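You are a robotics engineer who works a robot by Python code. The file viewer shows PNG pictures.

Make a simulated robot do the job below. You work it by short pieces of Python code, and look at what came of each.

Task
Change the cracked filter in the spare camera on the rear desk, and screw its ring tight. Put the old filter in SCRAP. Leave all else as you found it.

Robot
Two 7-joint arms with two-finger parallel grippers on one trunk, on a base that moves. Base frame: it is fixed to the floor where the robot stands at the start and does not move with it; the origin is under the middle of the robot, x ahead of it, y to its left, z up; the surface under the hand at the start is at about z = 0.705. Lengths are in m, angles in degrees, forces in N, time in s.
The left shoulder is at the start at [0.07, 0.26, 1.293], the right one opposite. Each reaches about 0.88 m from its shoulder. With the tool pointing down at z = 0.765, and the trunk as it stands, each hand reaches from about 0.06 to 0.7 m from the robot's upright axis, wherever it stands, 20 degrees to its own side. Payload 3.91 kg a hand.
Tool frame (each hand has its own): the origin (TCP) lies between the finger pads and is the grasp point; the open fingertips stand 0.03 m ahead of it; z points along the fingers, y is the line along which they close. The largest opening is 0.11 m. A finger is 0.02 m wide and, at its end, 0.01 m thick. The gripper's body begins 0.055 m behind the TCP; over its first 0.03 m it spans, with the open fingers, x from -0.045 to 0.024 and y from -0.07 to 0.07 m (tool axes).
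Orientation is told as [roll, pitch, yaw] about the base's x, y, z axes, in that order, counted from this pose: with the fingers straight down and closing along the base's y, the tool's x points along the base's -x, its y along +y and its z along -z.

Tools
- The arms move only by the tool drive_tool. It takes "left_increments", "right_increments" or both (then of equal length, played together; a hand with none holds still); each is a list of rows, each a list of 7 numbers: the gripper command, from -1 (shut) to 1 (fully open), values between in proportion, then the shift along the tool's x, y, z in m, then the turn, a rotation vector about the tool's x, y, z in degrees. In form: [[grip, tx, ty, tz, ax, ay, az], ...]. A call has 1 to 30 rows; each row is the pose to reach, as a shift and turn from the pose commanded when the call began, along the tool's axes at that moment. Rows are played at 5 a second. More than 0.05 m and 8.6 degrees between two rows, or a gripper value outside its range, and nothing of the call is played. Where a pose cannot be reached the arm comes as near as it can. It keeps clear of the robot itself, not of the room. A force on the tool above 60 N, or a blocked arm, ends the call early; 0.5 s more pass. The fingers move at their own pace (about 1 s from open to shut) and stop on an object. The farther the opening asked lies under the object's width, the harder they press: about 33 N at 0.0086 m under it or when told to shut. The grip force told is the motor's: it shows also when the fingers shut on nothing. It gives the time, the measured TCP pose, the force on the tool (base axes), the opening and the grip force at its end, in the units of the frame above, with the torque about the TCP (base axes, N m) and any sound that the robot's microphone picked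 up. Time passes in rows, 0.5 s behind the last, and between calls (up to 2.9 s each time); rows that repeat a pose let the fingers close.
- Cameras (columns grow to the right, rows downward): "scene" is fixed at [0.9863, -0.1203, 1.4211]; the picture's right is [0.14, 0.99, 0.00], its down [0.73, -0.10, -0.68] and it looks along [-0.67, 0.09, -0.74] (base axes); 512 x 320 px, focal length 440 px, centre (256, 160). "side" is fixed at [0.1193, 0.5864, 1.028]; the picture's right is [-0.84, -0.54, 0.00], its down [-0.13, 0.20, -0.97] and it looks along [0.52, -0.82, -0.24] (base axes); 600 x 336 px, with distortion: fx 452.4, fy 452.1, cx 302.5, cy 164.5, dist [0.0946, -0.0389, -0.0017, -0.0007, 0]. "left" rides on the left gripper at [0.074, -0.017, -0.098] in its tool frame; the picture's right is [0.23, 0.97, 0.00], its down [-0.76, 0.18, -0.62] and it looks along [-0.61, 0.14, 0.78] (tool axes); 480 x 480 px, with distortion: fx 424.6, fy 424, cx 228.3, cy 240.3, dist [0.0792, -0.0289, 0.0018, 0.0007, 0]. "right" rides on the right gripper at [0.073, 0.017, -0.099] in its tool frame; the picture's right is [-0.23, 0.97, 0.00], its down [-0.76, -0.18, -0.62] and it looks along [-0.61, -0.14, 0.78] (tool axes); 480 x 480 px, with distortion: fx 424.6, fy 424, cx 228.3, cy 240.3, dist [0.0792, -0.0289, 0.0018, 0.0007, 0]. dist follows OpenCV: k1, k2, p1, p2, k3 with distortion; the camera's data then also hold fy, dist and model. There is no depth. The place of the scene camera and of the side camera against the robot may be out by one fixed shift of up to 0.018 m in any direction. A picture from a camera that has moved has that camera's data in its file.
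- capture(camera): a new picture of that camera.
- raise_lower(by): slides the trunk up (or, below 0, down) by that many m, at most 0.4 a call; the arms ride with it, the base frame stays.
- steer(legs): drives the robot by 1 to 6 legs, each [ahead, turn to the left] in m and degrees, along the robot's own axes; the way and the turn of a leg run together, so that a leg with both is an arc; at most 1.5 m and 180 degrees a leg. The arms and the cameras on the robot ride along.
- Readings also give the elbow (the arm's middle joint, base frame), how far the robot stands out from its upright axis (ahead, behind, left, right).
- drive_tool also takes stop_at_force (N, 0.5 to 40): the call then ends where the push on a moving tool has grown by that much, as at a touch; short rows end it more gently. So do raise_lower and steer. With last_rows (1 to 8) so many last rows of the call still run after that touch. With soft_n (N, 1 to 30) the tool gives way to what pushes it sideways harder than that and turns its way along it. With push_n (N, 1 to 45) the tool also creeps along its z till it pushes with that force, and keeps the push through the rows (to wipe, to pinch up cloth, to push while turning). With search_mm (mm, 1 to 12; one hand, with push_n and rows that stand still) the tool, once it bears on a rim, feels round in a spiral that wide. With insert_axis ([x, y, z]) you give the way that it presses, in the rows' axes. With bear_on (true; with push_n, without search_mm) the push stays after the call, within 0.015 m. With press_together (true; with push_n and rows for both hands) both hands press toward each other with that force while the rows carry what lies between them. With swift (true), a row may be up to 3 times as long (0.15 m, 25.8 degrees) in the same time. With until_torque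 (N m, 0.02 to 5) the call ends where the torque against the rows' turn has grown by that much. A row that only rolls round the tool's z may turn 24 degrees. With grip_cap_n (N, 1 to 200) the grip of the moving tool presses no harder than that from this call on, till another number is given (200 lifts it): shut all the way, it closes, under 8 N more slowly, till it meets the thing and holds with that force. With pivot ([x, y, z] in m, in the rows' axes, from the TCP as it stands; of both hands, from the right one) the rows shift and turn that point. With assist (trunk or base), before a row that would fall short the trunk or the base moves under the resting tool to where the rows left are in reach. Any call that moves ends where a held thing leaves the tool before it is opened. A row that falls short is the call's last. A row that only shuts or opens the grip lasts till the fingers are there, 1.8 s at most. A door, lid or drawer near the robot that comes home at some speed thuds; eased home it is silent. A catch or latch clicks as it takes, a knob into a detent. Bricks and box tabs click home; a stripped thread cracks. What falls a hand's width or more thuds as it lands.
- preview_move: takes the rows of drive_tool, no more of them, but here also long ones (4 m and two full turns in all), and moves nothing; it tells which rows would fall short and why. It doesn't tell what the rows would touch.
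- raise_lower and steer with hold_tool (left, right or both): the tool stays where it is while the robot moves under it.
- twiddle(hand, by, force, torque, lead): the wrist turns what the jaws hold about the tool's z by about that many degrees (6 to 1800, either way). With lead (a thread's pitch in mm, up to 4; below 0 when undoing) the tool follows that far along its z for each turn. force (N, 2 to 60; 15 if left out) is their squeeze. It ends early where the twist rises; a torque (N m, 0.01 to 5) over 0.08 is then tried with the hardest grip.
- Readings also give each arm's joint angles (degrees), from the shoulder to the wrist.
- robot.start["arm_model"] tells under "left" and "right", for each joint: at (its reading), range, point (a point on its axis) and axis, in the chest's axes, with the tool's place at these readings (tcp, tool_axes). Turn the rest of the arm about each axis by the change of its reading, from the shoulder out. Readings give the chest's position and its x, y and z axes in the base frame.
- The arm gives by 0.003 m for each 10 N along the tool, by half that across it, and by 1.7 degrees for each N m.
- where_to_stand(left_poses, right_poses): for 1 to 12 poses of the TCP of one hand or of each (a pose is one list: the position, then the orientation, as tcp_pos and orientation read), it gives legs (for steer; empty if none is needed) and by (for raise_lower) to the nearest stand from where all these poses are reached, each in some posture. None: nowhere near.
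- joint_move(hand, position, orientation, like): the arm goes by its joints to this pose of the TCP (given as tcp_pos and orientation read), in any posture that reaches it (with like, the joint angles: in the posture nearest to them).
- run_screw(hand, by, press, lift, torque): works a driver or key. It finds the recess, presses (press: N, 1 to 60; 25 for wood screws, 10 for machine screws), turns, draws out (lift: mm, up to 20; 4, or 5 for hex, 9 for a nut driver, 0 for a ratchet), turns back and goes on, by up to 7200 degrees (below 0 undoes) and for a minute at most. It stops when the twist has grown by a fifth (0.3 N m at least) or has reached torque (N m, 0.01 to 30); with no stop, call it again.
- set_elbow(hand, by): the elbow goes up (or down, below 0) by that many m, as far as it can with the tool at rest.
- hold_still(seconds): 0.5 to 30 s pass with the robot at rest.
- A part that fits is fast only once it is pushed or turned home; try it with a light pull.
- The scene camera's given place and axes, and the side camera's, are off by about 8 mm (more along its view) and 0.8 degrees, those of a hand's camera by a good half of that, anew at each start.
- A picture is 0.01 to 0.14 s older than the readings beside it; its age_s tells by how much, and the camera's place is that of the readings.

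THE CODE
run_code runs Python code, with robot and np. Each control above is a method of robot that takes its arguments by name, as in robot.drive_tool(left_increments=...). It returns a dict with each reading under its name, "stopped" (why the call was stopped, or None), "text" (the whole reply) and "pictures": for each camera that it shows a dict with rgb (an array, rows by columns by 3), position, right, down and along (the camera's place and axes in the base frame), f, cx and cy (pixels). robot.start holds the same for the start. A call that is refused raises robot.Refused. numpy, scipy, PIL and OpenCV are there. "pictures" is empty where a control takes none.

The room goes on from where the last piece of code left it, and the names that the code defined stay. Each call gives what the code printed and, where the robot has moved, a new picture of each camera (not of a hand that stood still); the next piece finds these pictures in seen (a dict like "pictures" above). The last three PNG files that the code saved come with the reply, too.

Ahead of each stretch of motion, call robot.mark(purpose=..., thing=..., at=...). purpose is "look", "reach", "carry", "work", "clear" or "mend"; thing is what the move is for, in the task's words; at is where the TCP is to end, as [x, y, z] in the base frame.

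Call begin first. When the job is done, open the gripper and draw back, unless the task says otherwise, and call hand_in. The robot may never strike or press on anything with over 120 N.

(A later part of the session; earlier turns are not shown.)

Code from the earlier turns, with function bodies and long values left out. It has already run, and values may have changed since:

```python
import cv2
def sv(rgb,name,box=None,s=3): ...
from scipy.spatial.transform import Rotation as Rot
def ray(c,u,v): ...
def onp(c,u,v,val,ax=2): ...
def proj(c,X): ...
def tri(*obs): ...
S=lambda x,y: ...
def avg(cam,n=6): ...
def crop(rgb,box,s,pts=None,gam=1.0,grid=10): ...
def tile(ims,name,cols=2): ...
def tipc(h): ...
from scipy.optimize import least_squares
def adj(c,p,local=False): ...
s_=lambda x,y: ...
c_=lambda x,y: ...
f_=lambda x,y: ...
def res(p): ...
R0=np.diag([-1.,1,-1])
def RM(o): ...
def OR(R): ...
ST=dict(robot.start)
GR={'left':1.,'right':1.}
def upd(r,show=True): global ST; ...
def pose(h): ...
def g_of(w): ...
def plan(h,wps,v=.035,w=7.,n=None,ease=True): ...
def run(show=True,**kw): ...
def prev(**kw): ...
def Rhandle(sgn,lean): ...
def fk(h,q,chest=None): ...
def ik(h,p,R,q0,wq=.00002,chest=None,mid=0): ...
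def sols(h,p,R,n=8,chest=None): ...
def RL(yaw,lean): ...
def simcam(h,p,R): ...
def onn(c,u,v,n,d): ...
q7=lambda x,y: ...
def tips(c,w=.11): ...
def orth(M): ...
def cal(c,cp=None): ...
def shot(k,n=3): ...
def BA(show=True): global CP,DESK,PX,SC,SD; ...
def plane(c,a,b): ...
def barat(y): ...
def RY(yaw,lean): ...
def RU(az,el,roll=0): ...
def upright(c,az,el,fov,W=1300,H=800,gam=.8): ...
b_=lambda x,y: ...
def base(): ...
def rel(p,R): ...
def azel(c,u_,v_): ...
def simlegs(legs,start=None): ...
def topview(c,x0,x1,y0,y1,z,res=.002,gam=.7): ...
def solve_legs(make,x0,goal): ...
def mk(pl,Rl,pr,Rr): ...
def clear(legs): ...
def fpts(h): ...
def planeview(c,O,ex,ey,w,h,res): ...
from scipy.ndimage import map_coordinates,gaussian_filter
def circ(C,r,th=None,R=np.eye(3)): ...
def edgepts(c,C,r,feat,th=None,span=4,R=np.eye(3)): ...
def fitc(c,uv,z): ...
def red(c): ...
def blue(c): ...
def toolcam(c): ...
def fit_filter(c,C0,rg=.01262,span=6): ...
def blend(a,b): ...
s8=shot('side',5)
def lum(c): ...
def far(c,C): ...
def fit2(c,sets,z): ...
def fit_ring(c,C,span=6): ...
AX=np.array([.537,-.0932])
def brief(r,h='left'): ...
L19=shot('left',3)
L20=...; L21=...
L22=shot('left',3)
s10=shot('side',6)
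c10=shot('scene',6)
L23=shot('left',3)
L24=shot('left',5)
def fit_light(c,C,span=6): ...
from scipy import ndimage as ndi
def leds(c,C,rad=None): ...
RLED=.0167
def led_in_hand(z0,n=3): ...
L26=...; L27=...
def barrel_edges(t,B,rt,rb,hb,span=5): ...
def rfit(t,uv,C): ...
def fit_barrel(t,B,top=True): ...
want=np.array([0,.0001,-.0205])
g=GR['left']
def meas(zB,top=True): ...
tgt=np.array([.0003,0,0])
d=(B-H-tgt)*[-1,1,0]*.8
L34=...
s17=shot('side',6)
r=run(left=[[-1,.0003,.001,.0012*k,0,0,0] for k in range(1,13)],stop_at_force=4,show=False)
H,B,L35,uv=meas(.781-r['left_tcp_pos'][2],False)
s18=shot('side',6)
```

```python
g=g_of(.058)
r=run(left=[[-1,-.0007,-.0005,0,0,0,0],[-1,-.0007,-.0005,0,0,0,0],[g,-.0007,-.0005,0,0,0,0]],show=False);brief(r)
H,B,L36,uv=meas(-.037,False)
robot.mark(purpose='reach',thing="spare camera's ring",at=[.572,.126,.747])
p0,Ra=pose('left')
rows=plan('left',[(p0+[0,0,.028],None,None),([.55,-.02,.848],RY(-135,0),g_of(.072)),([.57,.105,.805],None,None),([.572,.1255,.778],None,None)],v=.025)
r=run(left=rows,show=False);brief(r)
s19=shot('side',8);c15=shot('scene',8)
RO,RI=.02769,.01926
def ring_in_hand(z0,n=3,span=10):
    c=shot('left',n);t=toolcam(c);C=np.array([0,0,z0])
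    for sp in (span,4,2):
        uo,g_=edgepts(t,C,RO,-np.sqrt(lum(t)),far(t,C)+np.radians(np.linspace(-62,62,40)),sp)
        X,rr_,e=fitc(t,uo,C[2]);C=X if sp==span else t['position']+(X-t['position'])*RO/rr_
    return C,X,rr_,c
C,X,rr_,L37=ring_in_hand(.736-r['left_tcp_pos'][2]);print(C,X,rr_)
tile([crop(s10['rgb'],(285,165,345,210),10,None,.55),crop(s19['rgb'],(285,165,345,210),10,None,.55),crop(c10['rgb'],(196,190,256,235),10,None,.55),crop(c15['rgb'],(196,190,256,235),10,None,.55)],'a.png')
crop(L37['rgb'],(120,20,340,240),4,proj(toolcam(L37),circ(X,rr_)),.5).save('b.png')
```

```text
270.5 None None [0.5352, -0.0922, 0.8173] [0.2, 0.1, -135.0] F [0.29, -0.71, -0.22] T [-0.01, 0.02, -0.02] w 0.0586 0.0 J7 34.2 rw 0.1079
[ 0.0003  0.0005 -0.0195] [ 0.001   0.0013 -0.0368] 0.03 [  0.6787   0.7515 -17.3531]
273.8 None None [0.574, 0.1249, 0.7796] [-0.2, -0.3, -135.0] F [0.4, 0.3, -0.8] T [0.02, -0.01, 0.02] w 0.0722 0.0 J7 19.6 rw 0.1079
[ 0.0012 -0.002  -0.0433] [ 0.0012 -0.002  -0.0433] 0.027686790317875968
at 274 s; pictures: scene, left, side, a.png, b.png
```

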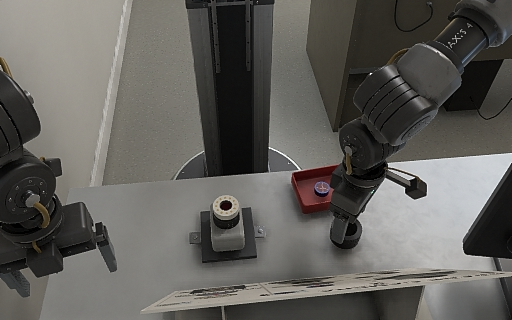

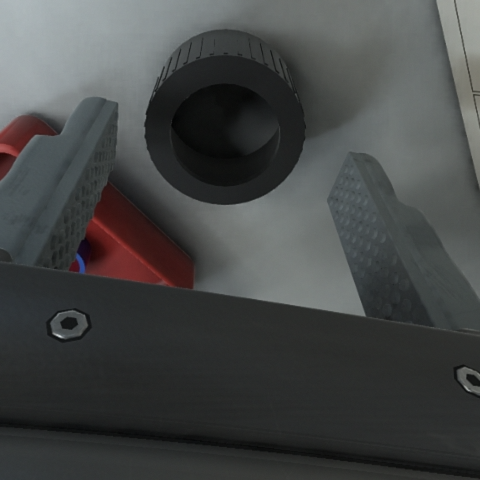

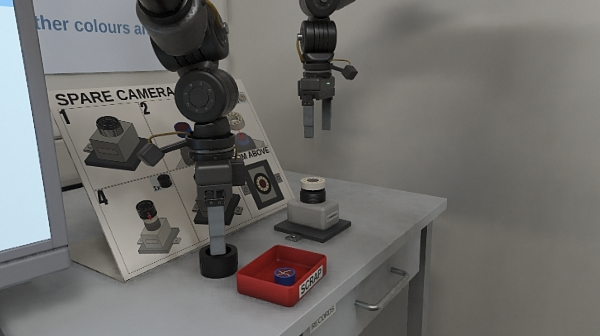

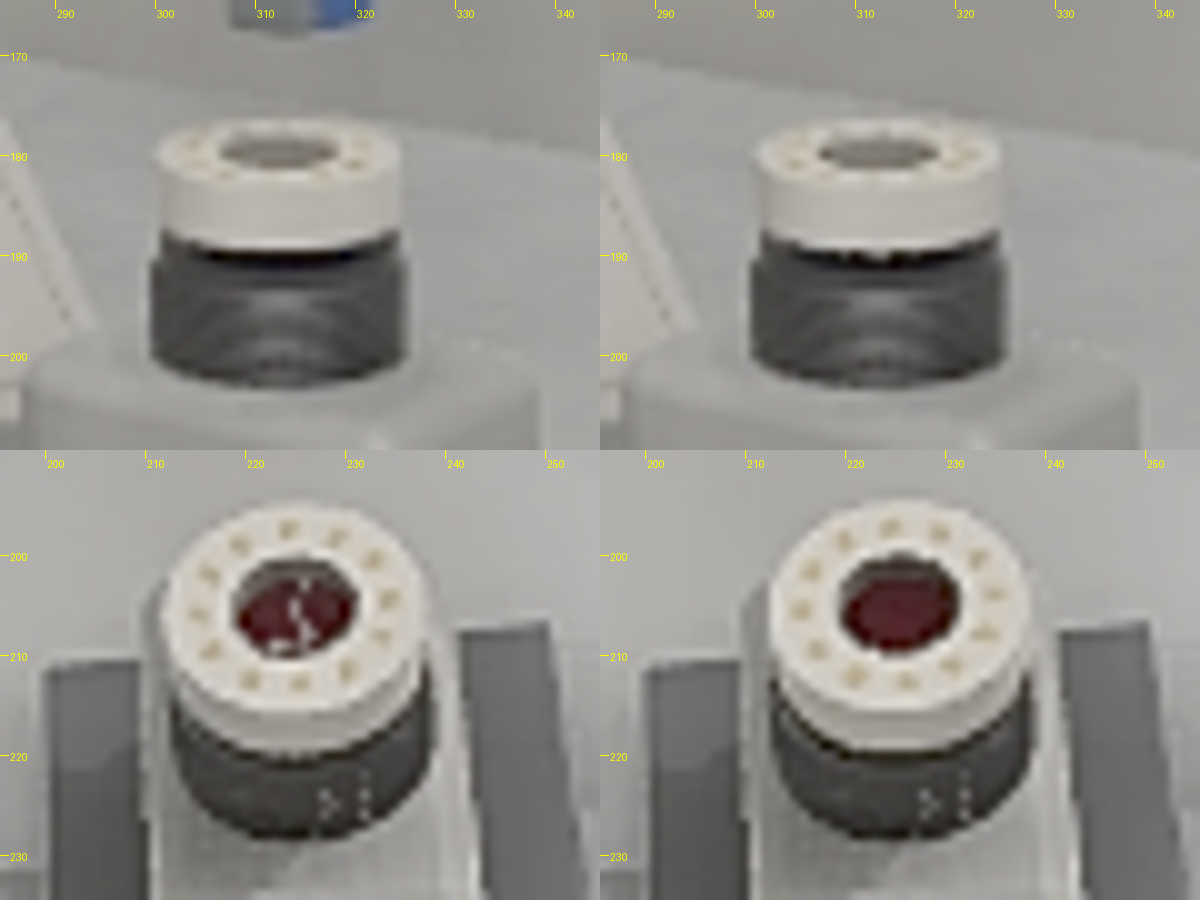

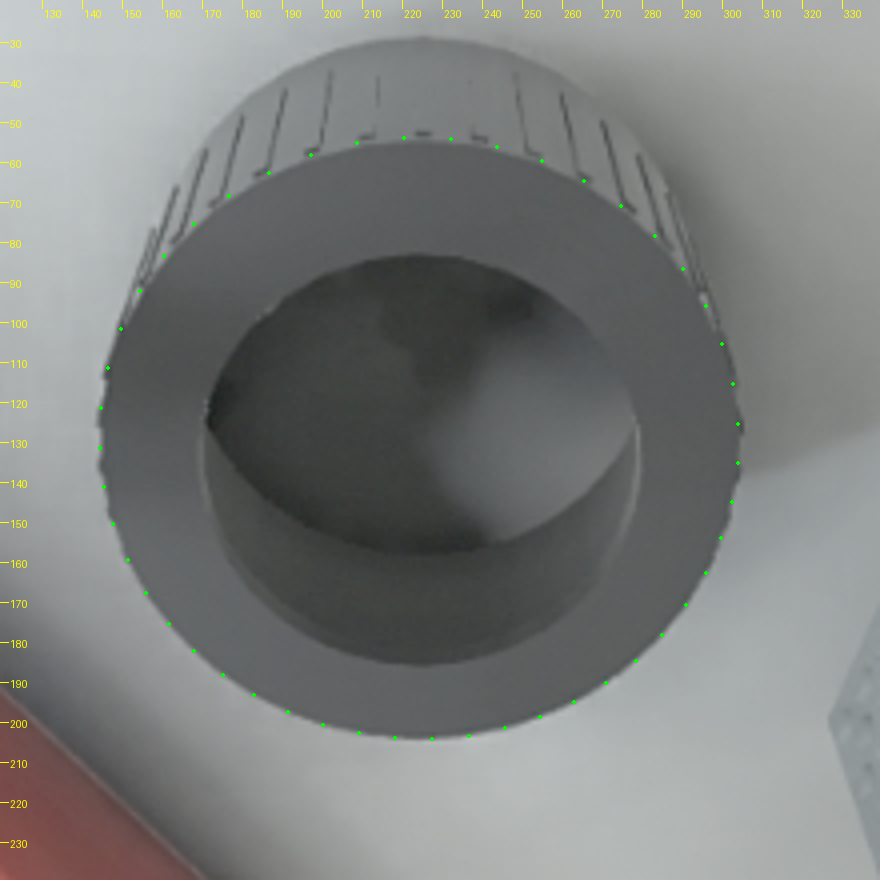

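```python
def fit_ring3(t,C0,span=8):
    C=np.array(C0,float);L=np.sqrt(lum(t))
    for k,sp in enumerate((span,3,1.5)):
        a=far(t,C)
        uo,_=edgepts(t,C,RO,-L,a+np.radians(np.linspace(-50,50,40)),sp)
        th=a+np.radians(np.linspace(105,255,40))
        u1,g1=edgepts(t,C,RI,L,th,sp);u2,g2=edgepts(t,C,RI,-L,th,sp);ui=np.where((g1>g2)[:,None],u1,u2)
        un,_=edgepts(t,C,RO,-L,a+np.radians(np.linspace(150,210,20)),min(sp,2))
        f=lambda p:np.r_[rfit(t,uo,p)-RO,rfit(t,ui,p)-RI,(rfit(t,un,p)-RO) if k else [],(p[2]-C0[2])*(3 if k==0 else 0)]*1e4
        o=least_squares(f,C,loss='cauchy',f_scale=.7 if k else 5,x_scale=1e-3);C=o.x
    return C,np.median(np.abs(o.fun))*.1
print('refs',fit_ring3(toolcam(L19),[0,.001,-.0099]),fit_ring3(toolcam(L20),[0,0,-.0095]),fit_ring3(toolcam(L23),[0,0,-.0085]))
H,e=fit_ring3(toolcam(L37),C);print(H,e)
want=np.array([0,.0001,-.011]);d=(H-want)*[-1,1,-1];g=GR['left']
r=run(left=[[g,d[0]*min(1,2*s),d[1]*min(1,2*s),d[2]*s,0,0,0] for s in (.25,.55,.85,1)],show=False);brief(r)
H,e=fit_ring3(toolcam(shot('left',3)),want);print(H,e);d=(H-want)*[-1,1,0]
if not r['stopped'] and np.abs(d).max()<.004:
    r=run(left=[[g,*d,0,0,0],[-1,*d,0,0,0]],grip_cap_n=25,show=False);brief(r)
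    H,e=fit_ring3(toolcam(shot('left',3)),want);print(H,e)
    if .053<r['left_width']<.058:
        robot.mark(purpose='carry',thing="spare camera's ring",at=[*AX,.82])
        p0,Ra=pose('left')
        rows=plan('left',[(p0+[0,0,.035],None,None),([.56,.04,.84],RY(-135,0),None),([.541,-.065,.86],None,None),([.5362,-.0935,.848],None,None)],v=.025)
        r=run(left=rows,show=False);brief(r)
        L38=shot('left',6);t=toolcam(L38);H,e=fit_ring3(t,H);B,e2,uv=fit_barrel(t,[0,0,.781-r['left_tcp_pos'][2]],False);print(H,B,e,e2,(B-H)*1000)
        s17=shot('side',6)
        tile([crop(L38['rgb'],(110,0,350,270),2.5,uv[:40],.5),crop(s17['rgb'],(285,145,345,210),10,None,.7)],'a.png')
```

```text
refs (array([-0.0007,  0.0013, -0.01  ]), np.float64(0.03010227930530865)) (array([-0.0002,  0.0001, -0.009 ]), np.float64(0.02901854110308466)) (array([ 0.0008,  0.0001, -0.0085]), np.float64(0.03941857690812137))
[ 0.0017 -0.0018 -0.0441] 0.046453663067942685
275.1 None None [0.5704, 0.1258, 0.7455] [-0.2, -0.2, -135.0] F [-1.1, -0.9, -0.9] T [-0.02, -0.02, 0.03] w 0.0722 0.1 J7 16.1 rw 0.1079
[-0.0005  0.0015 -0.01  ] 0.04944177488139592
276.3 None None [0.5716, 0.1231, 0.7445] [-0.2, -0.3, -135.0] F [-1.6, -0.2, 0.6] T [0.0, -0.01, 0.0] w 0.0554 22.3 J7 15.9 rw 0.1079
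[-0.0007  0.0001 -0.0094] 0.04643797862586077
279.5 None None [0.5369, -0.0937, 0.8482] [0.5, 0.1, -134.8] F [0.1, 0.1, -0.4] T [0.01, 0.02, 0.03] w 0.0553 22.6 J7 40.3 rw 0.1079
[-0.0007  0.0001 -0.0094] [ 0.0012  0.     -0.0674] 0.042916273946425054 3.438239108827756e-05 [  1.8413  -0.0817 -57.953 ]
at 280 s; pictures: scene, left, side, a.png
```

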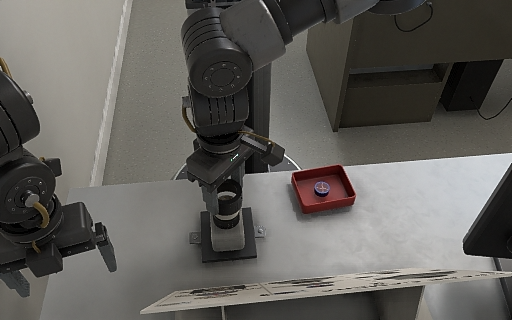

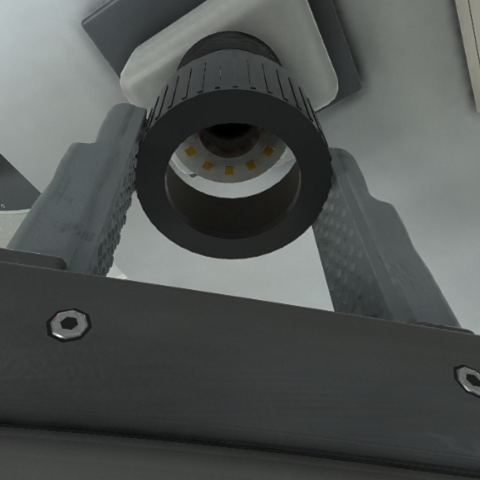

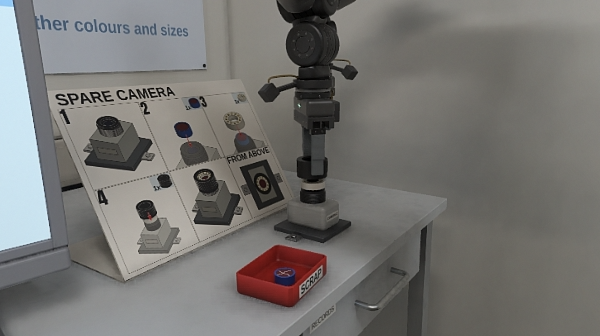

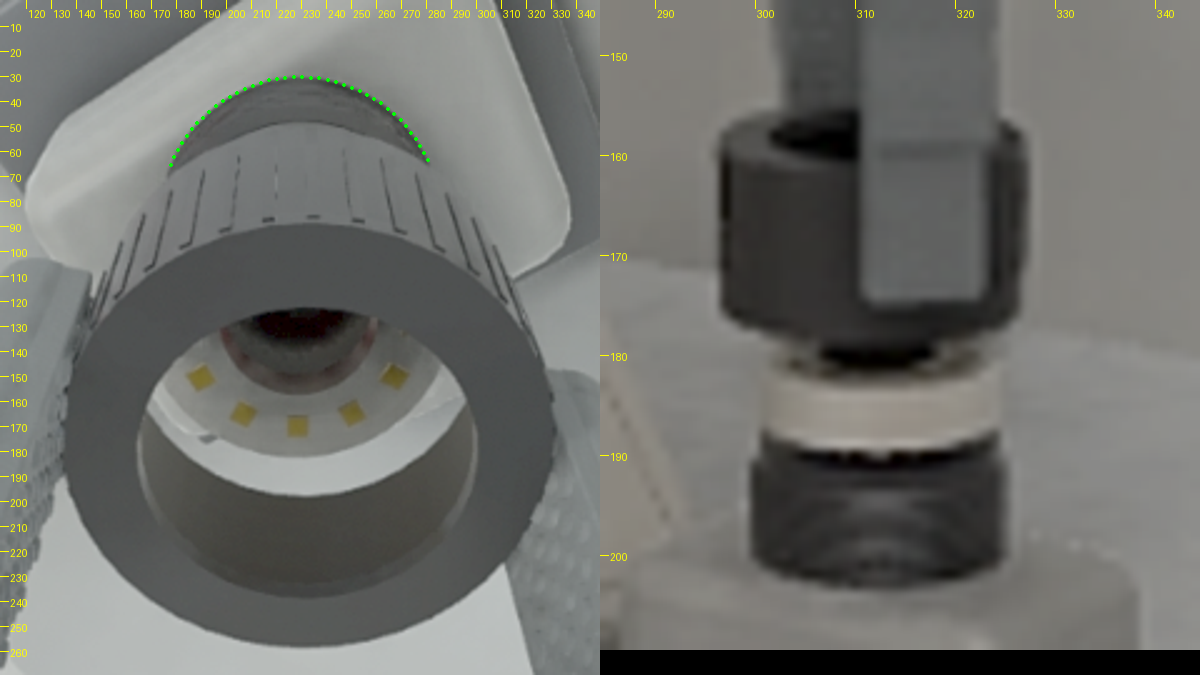

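```python
def ring_meas(zB):
    c=shot('left',5);t=toolcam(c);H,e=fit_ring3(t,[0,0,-.0094]);B,e2,uv=fit_barrel(t,[0,0,zB],False);print(H,B,(B-H)*1000);return H,B,c,uv
p0,Ra=pose('left');Rn=RM([-.15,-.2,-135])
Bw=p0+Ra@(R0@B);tp=Bw-Rn@(R0@np.array([H[0],H[1],-.04]));tp[2]=p0[2]-.006;print(Bw,tp-p0)
d=(tp-p0)@Ra;rv=Rot.from_matrix(Ra.T@Rn).as_rotvec(degrees=True)
r=run(left=[[-1,d[0]*a*.85,d[1]*a*.85,d[2]*b,*(rv*a)] for a,b in ((.6,.3),(1,.7),(1,1))],show=False);brief(r)
H,B,L39,uv=ring_meas(B[2]+.006)
d=(B-H)*[-1,1,0]*.7
if np.abs(d).max()<.0011:
    r=run(left=[[-1,d[0],d[1],z,0,0,0] for z in np.r_[.001,np.arange(.003,.019,.003),np.arange(.02,.032,.0013)]],stop_at_force=4,show=False);brief(r)
    L39=shot('left',4);print(fit_ring3(toolcam(L39),H))
s17=shot('side',6)
tile([crop(L39['rgb'],(110,0,350,270),2.5,None,.5),crop(s17['rgb'],(285,145,345,210),10,None,.6)],'a.png')
```

```text
[ 0.5366 -0.0949  0.7808] [-0.0007 -0.0016 -0.006 ]
280.4 None None [0.5353, -0.0944, 0.8429] [-0.5, 0.0, -135.5] F [-0.4, -0.7, 0.0] T [0.01, -0.02, 0.0] w 0.0553 22.4 J7 39.1 rw 0.1079
[-0.0006  0.0001 -0.0094] [-0.0016  0.0009 -0.0622] [ -0.9825   0.8219 -52.7358]
283.7 stopped in row 14 (left hand): the force on the tool changed by as much as was asked; the commanded pose now lies on the row's line, as far along as the tool got None [0.5367, -0.095, 0.8159] [-0.3, 0.1, -135.5] F [0.2, 0.4, 0.3] T [0.01, 0.06, -0.01] w 0.0553 22.9 J7 36.1 rw 0.1079
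(array([-0.001 ,  0.0001, -0.0094]), np.float64(0.02775718501963481))
at 284 s; pictures: scene, left, side, a.png
```

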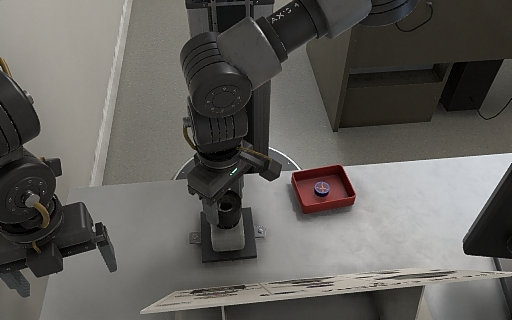

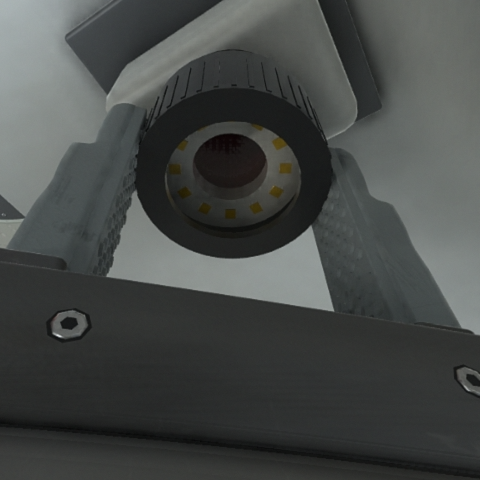

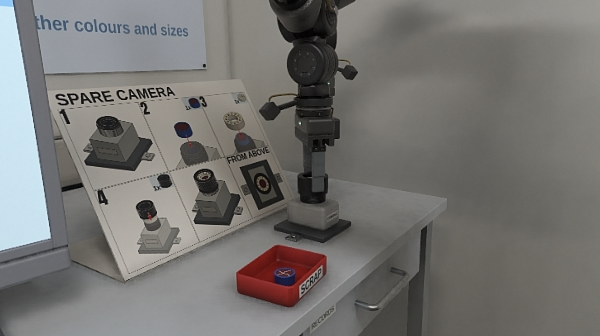

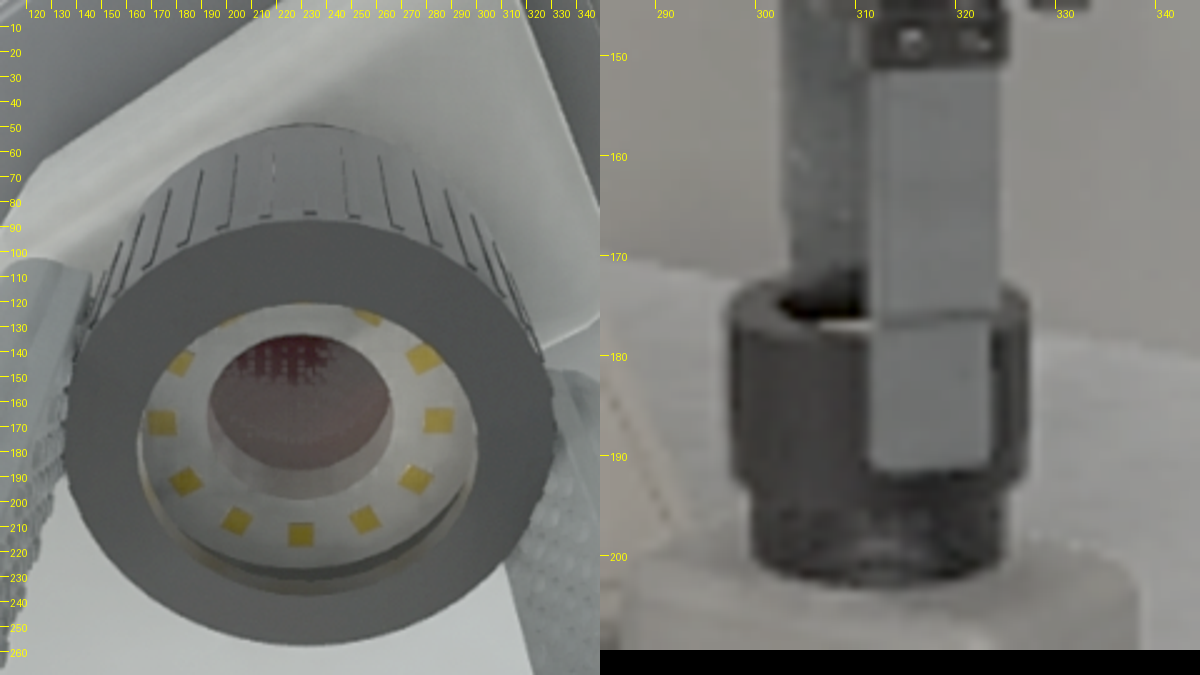

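```python
def gap():
    c=shot('left',4);t=toolcam(c);H,e=fit_ring3(t,[0,0,-.0094])
    a=t['rgb'].astype(float);y=(a[...,0]+a[...,1]-2*a[...,2])/(a.sum(2)+1)*(a.mean(2)>45)
    m=np.zeros(y.shape,np.uint8);cv2.fillPoly(m,[proj(t,circ(H,.0188)).astype(np.int32)],1)
    edge=ndi.binary_dilation(m==0,iterations=1)
    lab,n=ndi.label((y>.5*np.percentile(y[m>0],99))&(m>0))
    ids=[k for k in range(1,n+1) if 60<(lab==k).sum()<200 and not (edge&(lab==k)).any()]
    uv=np.array(ndi.center_of_mass(lab>0,lab,ids))[:,::-1];X,rr_,e2=fitc(t,uv,H[2]-.005);X=t['position']+(X-t['position'])*RLED/rr_
    print('ring',H*1000,'led-ring',(X-H)*1000,len(ids),round(e2*1000,3));return c
robot.mark(purpose='work',thing="spare camera's ring (screw on)",at=[*AX,.811])
gap();print('tight ref',(leds(toolcam(L20),[0,0,-.0125],RLED)[0]-fit_ring3(toolcam(L20),[0,0,-.009])[0])*1000)
A_=np.array([6,15,28,44,62,80,98,116,134,152,168,180.])
rows=[[-1,0,0,.0008*min(1,a/15)+.0018*a/360,0,0,a] for a in A_]
try:
    prev(left=rows);r=run(left=rows,until_torque=.25,show=False);brief(r)
    L40=gap();s17=shot('side',6)
    tile([crop(L40['rgb'],(110,0,350,270),2.5,None,.5),crop(s17['rgb'],(285,145,345,210),10,None,.6)],'a.png')
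except robot.Refused as e: print('refused',e)
```

```text
ring [-1.0286  0.0763 -9.3872] led-ring [  40.6799   57.3705 -119.8257] 1 0.0
tight ref [ 0.4841  0.0997 -3.616 ]
every row is in reach
286.5 None None [0.5381, -0.0936, 0.8163] [-0.1, -0.3, 44.8] F [3.0, 4.2, 1.2] T [-0.11, -0.21, -0.01] w 0.0553 22.7 J7 -138.0 rw 0.1079
ring [-0.8748  0.1036 -9.5507] led-ring [ 209.6059   -6.6793 -331.9391] 2 0.0
at 286 s; pictures: scene, left, side, a.png
```

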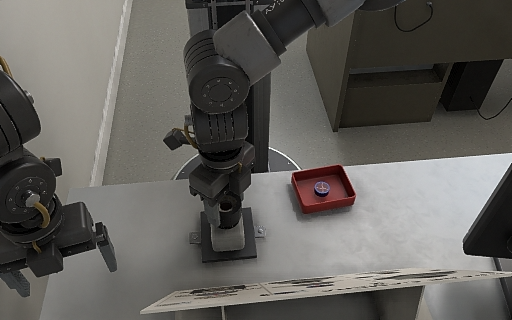

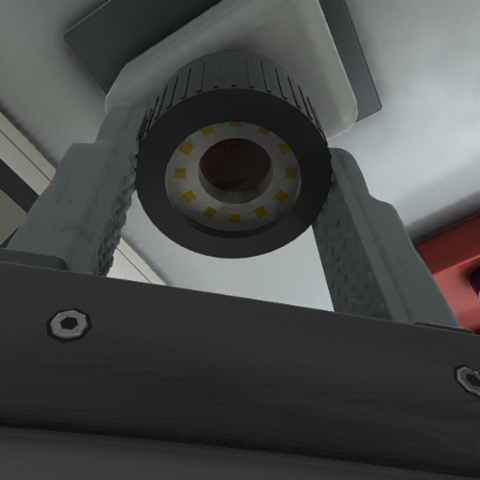

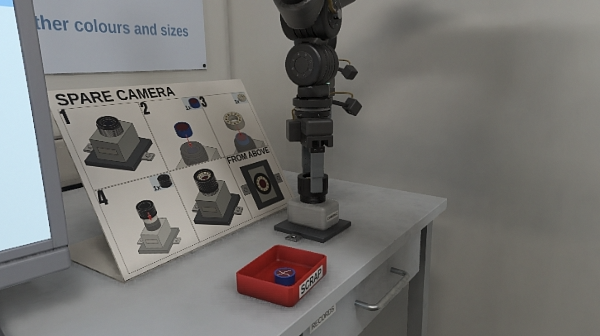

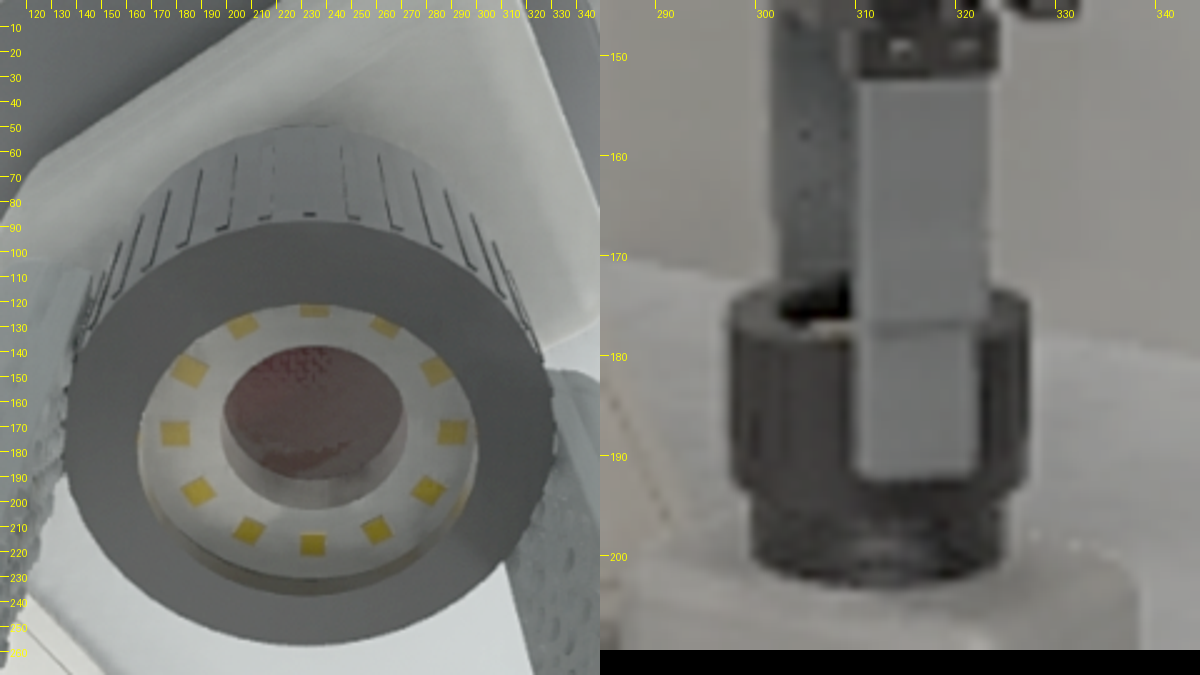

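```python
def gapc(c):
    t=toolcam(c);H,e=fit_ring3(t,[0,0,-.0094])
    a=gaussian_filter(t['rgb'].astype(float),(.6,.6,0));y=(a[...,0]+a[...,1]-2*a[...,2])
    m=np.zeros(y.shape,np.uint8);cv2.fillPoly(m,[proj(t,circ(H,.019)).round().astype(np.int32)],1)
    edge=ndi.binary_dilation(m==0,iterations=1);b0=np.median(y[m>0])
    lab,n=ndi.label((y>b0+.4*(np.percentile(y[m>0],98)-b0))&(m>0))
    ids=[k for k in range(1,n+1) if 50<(lab==k).sum()<220 and not (edge&(lab==k)).any()]
    uv=np.array(ndi.center_of_mass(lab>0,lab,ids))[:,::-1];X,rr_,e2=fitc(t,uv,H[2]-.005);X=t['position']+(X-t['position'])*RLED/rr_
    print('ring',(H*1000).round(2),'led-ring',((X-H)*1000).round(2),len(ids),round(e2*1000,3));return H,X
for c in (L20,L21,L22,L39,L40): gapc(c)
def prof(total,n):
    s=np.arange(1,n+1)/n;return total*(.65*s+.35*(3*s*s-2*s**3))
def wind_back(total,shift=(0,0,0)):
    g=g_of(.068);sh=np.array(shift,float)
    rows=[[g,0,0,0,0,0,0]]+[[g,*(sh*a/total),0,0,-a] for a in prof(total,int(np.ceil(total/20)))]
    r=run(left=rows,show=False);brief(r)
    H,X=gapc(shot('left',3));d=np.array([-H[0],H[1]-.0001,0])*.6
    if r['stopped'] or np.abs(d).max()>.003: return False
    r=run(left=[[-1,*d,0,0,0]],show=False);brief(r);return not r['stopped']
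if wind_back(300,(-.001,0,0)):
    r=run(left=[[-1,0,0,.002*a/360,0,0,a] for a in prof(300,17)],until_torque=.2,show=False);brief(r)
    L41=shot('left',4);gapc(L41)
```

```text
ring [-0.18  0.05 -8.97] led-ring [ 0.57  0.2  -4.11] 8 0.036
ring [-0.18  0.05 -8.97] led-ring [ 0.72  0.27 -4.37] 8 0.054
ring [ 0.72  0.05 -8.5 ] led-ring [  0.61  -0.78 -15.01] 6 0.037
ring [-1.02  0.08 -9.4 ] led-ring [ 0.18 -0.76 -9.73] 7 0.023
ring [-0.87  0.1  -9.55] led-ring [ 0.41  0.96 -8.41] 7 0.04
291.1 None None [0.5367, -0.0924, 0.816] [-0.1, 0.4, -15.2] F [0.1, -0.1, -0.5] T [0.05, 0.03, 0.0] w 0.0683 0.1 J7 147.2 rw 0.1079
ring [ 0.24 -0.44 -9.41] led-ring [ 0.43  0.87 -9.61] 7 0.04
292.2 None None [0.5382, -0.0926, 0.8167] [0.0, 0.5, -15.2] F [-0.4, 3.4, -1.0] T [-0.1, -0.03, 0.03] w 0.0553 22.2 J7 147.0 rw 0.1079
296.0 None None [0.5371, -0.0936, 0.8142] [-0.1, -0.1, 44.8] F [2.1, 0.8, 0.8] T [-0.07, -0.26, 0.0] w 0.0553 23.3 J7 -139.0 rw 0.1079
ring [ 0.02  0.06 -9.21] led-ring [ 0.74  1.02 -7.18] 8 0.027
at 296 s; pictures: scene, side
```

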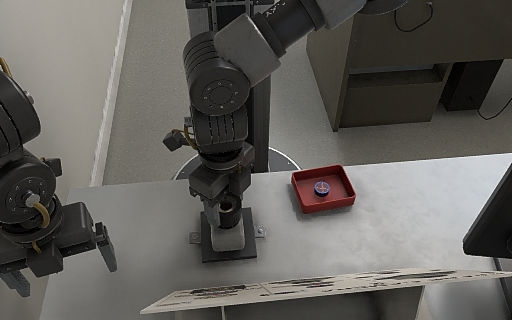

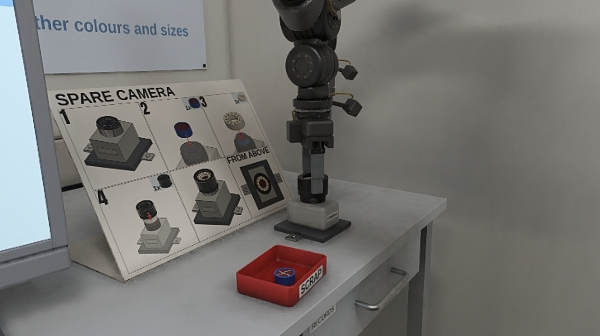

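```python
if wind_back(300):
    r=run(left=[[-1,0,0,.0019*a/360,0,0,a] for a in prof(300,17)],until_torque=.2,show=False);brief(r)
    L42=shot('left',5);gapc(L42);s20=shot('side',6)
    tile([crop(L42['rgb'],(110,30,350,270),2.4,None,.5),crop(L20['rgb'],(110,30,350,270),2.4,None,.5),crop(s20['rgb'],(285,160,343,210),10,None,.5),crop(s8['rgb'],(285,160,343,210),10,None,.5)],'a.png')
```

```text
300.0 None None [0.5373, -0.0943, 0.8136] [-0.2, 0.4, -15.1] F [-0.1, -0.2, 0.1] T [-0.02, 0.01, 0.03] w 0.0684 0.1 J7 146.1 rw 0.1079
ring [ 0.66  0.79 -8.68] led-ring [ 0.31  0.84 -7.76] 7 0.035
300.7 None None [0.537, -0.0936, 0.8142] [-0.1, 0.4, -15.2] F [-1.1, -0.7, 0.7] T [-0.07, 0.03, -0.03] w 0.0547 19.1 J7 145.7 rw 0.1079
304.6 None None [0.5377, -0.0929, 0.8121] [0.0, -0.2, 44.8] F [-2.1, 0.3, -0.2] T [-0.07, -0.29, 0.03] w 0.0545 22.7 J7 -139.3 rw 0.1079
ring [-0.06  0.09 -9.08] led-ring [ 0.46  0.98 -5.17] 8 0.027
at 305 s; pictures: scene, side, a.png
```

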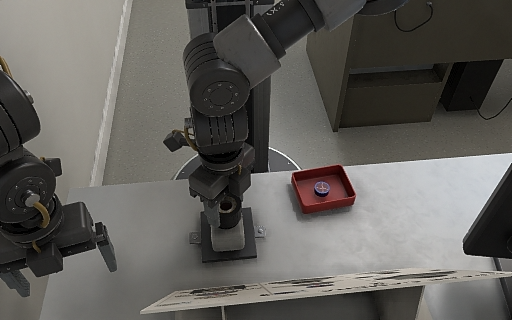

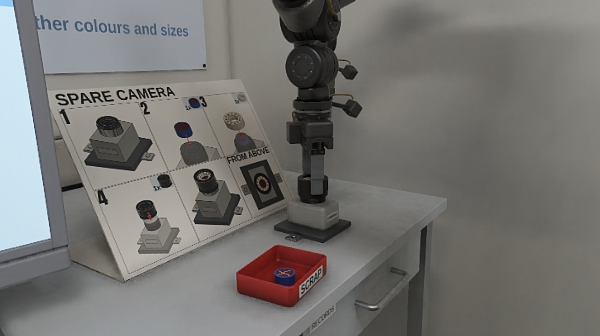

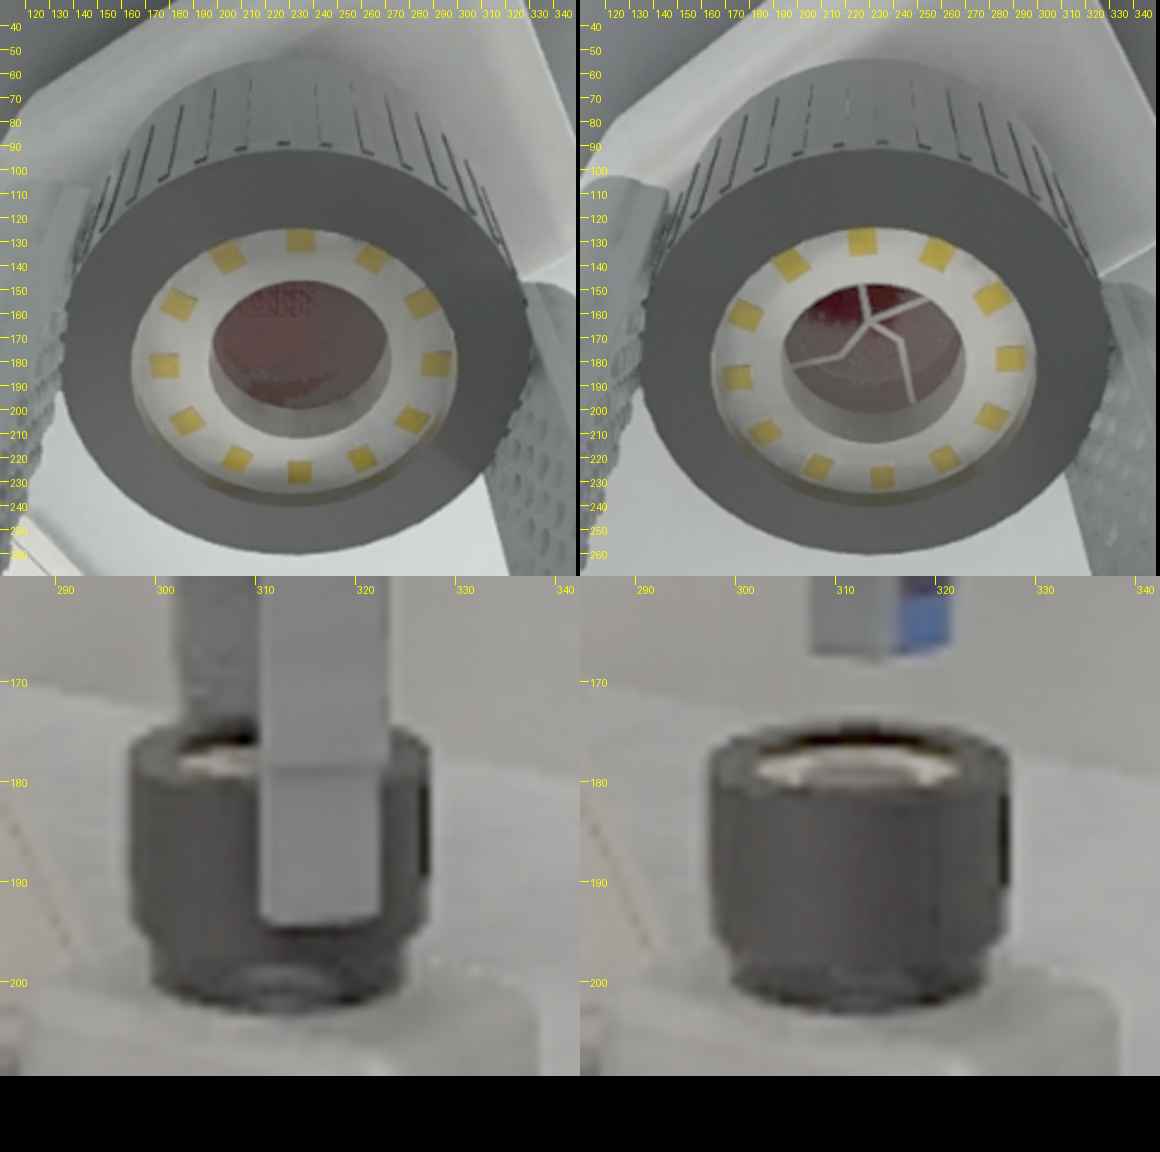

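```python
if wind_back(250):
    y0=ST['left_joint angles'][6]
    r=run(left=[[-1,0,0,.002*a/360,0,0,a] for a in np.arange(1,31)*5.],until_torque=.15,grip_cap_n=200,show=False);brief(r)
    print('turned',y0-r['left_joint angles'][6])
    L43=shot('left',4);gapc(L43)
```

```text
308.4 None None [0.5373, -0.0932, 0.8118] [-0.1, 0.2, -65.3] F [0.1, -0.1, 0.5] T [0.01, 0.01, 0.01] w 0.0684 0.0 J7 99.6 rw 0.1079
ring [ 0.44 -0.15 -8.41] led-ring [-0.15  0.07 -5.88] 8 0.016
309.3 None None [0.5366, -0.094, 0.8129] [-0.2, 0.3, -65.2] F [-0.5, 1.1, 1.2] T [0.02, -0.01, 0.0] w 0.0546 22.8 J7 99.6 rw 0.1079
315.7 None None [0.5364, -0.0927, 0.8131] [0.1, -0.7, 144.6] F [-3.6, -0.8, -0.5] T [0.25, -0.13, 0.04] w 0.0546 33.1 J7 -41.2 rw 0.1079
turned 140.8
ring [  0.3    0.2  -10.18] led-ring [ 0.92 -0.36 -4.14] 8 0.076
at 316 s; pictures: scene, left, side
```

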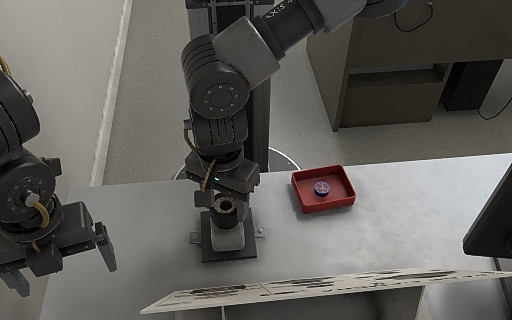

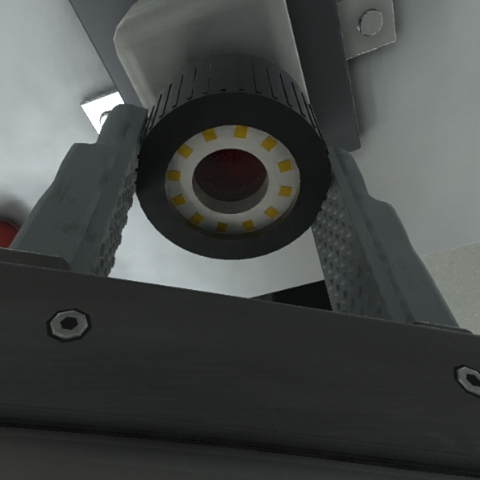

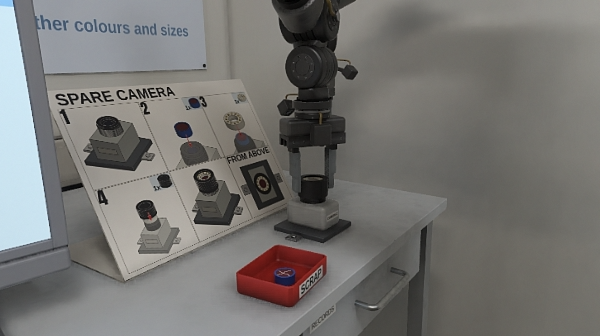

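```python
y0=ST['left_orientation'][2]
r=run(left=[[-1,0,0,.002*a/360,0,0,a] for a in np.arange(1,31)*4.],until_torque=.18,show=False);brief(r)
print('turned',y0-r['left_orientation'][2])
L44=shot('left',4);gapc(L44)
```

```text
322.1 None None [0.5369, -0.0926, 0.8117] [-0.1, 0.0, 24.7] F [-1.4, 1.4, 0.6] T [-0.07, -0.31, 0.0] w 0.0546 31.7 J7 -155.9 rw 0.1079
turned 119.89999999999999
ring [-0.04  0.08 -9.45] led-ring [ 0.49  1.16 -4.06] 7 0.081
at 322 s; pictures: scene, left, side
```

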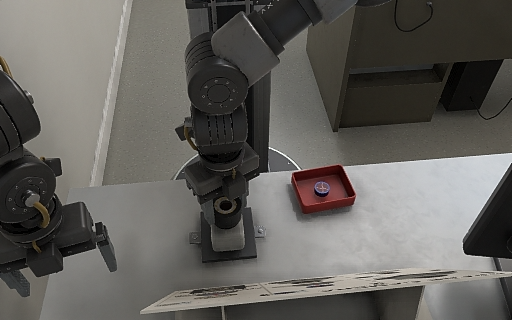

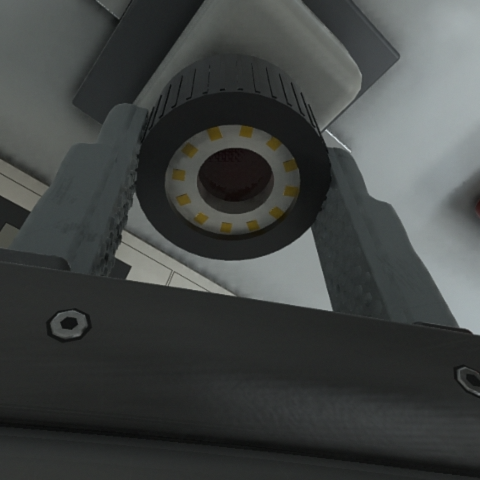

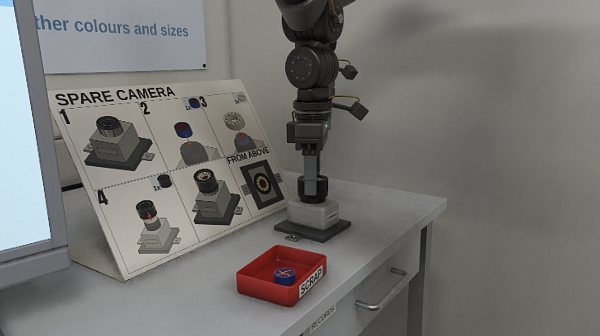

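```python
if wind_back(200):
    y0=ST['left_orientation'][2];L45=shot('left',4);gapc(L45)
    r=run(left=[[-1,0,0,.002*a/360,0,0,a] for a in np.arange(1,31)*4.],until_torque=.18,show=False);brief(r)
    print('turned',(y0-r['left_orientation'][2])%360)
    L46=shot('left',4);gapc(L46);s21=shot('side',6)
    tile([crop(L45['rgb'],(110,30,350,270),2.4,None,.5),crop(L21['rgb'],(110,30,350,270),2.4,None,.5),crop(s21['rgb'],(285,160,343,210),10,None,.5),crop(s8['rgb'],(285,160,343,210),10,None,.5)],'a.png')
```

```text
325.3 None None [0.5352, -0.0923, 0.8115] [-0.4, -0.3, -134.9] F [0.8, 0.2, -0.5] T [0.0, -0.03, 0.01] w 0.0683 0.1 J7 27.8 rw 0.1079
ring [ 0.01  0.74 -9.59] led-ring [ 0.65 -0.52 -4.67] 8 0.037
326.8 None None [0.5355, -0.0928, 0.8112] [-0.2, -0.4, -135.1] F [0.7, 0.7, -1.0] T [-0.25, 0.2, 0.04] w 0.0545 32.8 J7 27.5 rw 0.1079
ring [-0.04  0.13 -9.37] led-ring [ 0.11 -0.81 -3.91] 7 0.057
332.8 stopped in row 28 (left hand): the torque grew by the amount asked; the commanded pose is now the measured one None [0.5356, -0.0934, 0.8104] [0.1, -0.7, 120.6] F [-1.8, 0.8, -0.5] T [0.03, 0.04, -0.21] w 0.0545 32.8 J7 -63.6 rw 0.1079
turned 104.30000000000001
ring [ 0.23  0.16 -9.83] led-ring [ 1.24  0.06 -3.12] 12 0.067
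at 333 s; pictures: scene, left, side, a.png
```

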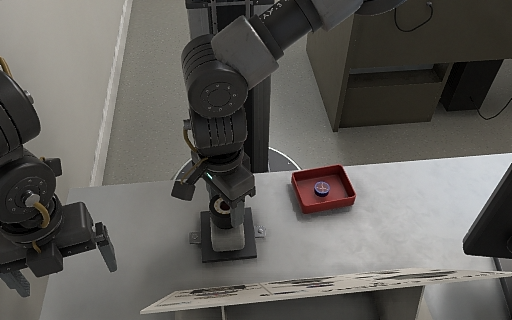

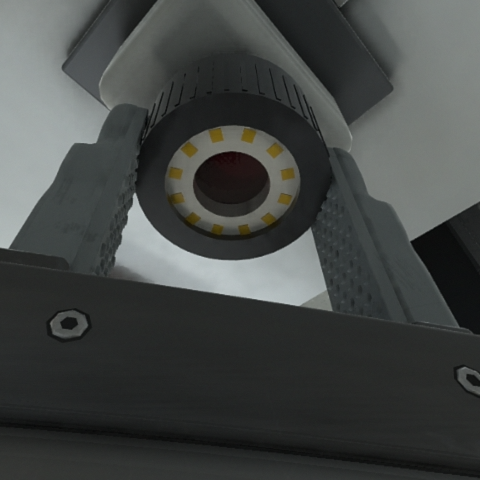

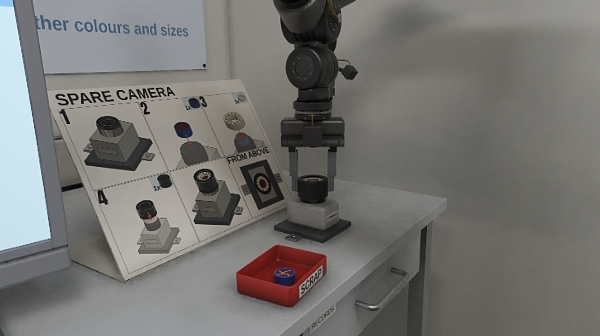

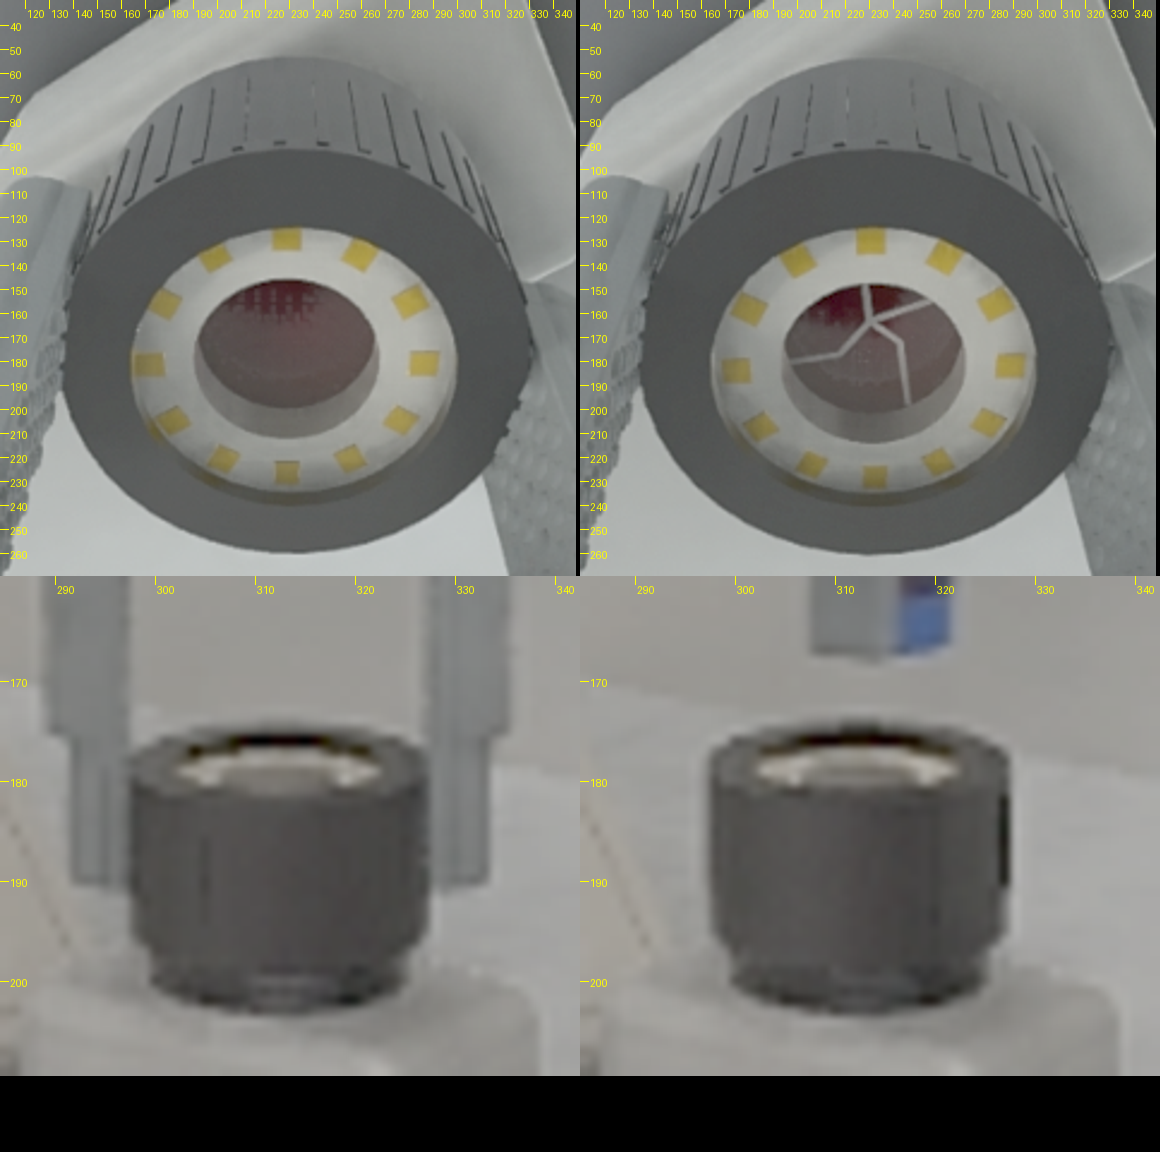

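```python
log=[]
for k in range(6):
    tz=ST['left_wrist_torque'][2]
    step=4. if tz<.35 else 2.5
    r=run(left=[[-1,0,0,0,0,0,step*s] for s in (.5,1)],show=False);brief(r)
    log.append((r['left_orientation'][2],r['left_wrist_torque'][2]))
    if r['stopped'] or r.get('heard') or r['left_wrist_torque'][2]>.48: break
print(log)
L47=shot('left',4)
tile([crop(L46['rgb'],(110,30,350,270),2.6,None,.5),crop(L47['rgb'],(110,30,350,270),2.6,None,.5)],'a.png')
```

```text
333.6 None None [0.5356, -0.0934, 0.8104] [0.2, -0.9, 117.4] F [3.2, -1.1, 0.6] T [0.13, 0.17, 0.15] w 0.0545 32.8 J7 -68.5 rw 0.1079
334.5 None None [0.5356, -0.0934, 0.8104] [0.0, -0.8, 113.9] F [1.5, -1.5, 0.5] T [0.37, -0.47, 0.46] w 0.0545 32.6 J7 -71.5 rw 0.1079
335.3 None None [0.5357, -0.0934, 0.8104] [-0.1, -0.8, 111.7] F [1.3, 2.2, 1.2] T [-0.27, 0.52, 0.6] w 0.0545 33.0 J7 -73.4 rw 0.1079
[(117.4, 0.15), (113.9, 0.46), (111.7, 0.6)]
at 335 s; pictures: scene, left, side, a.png
```

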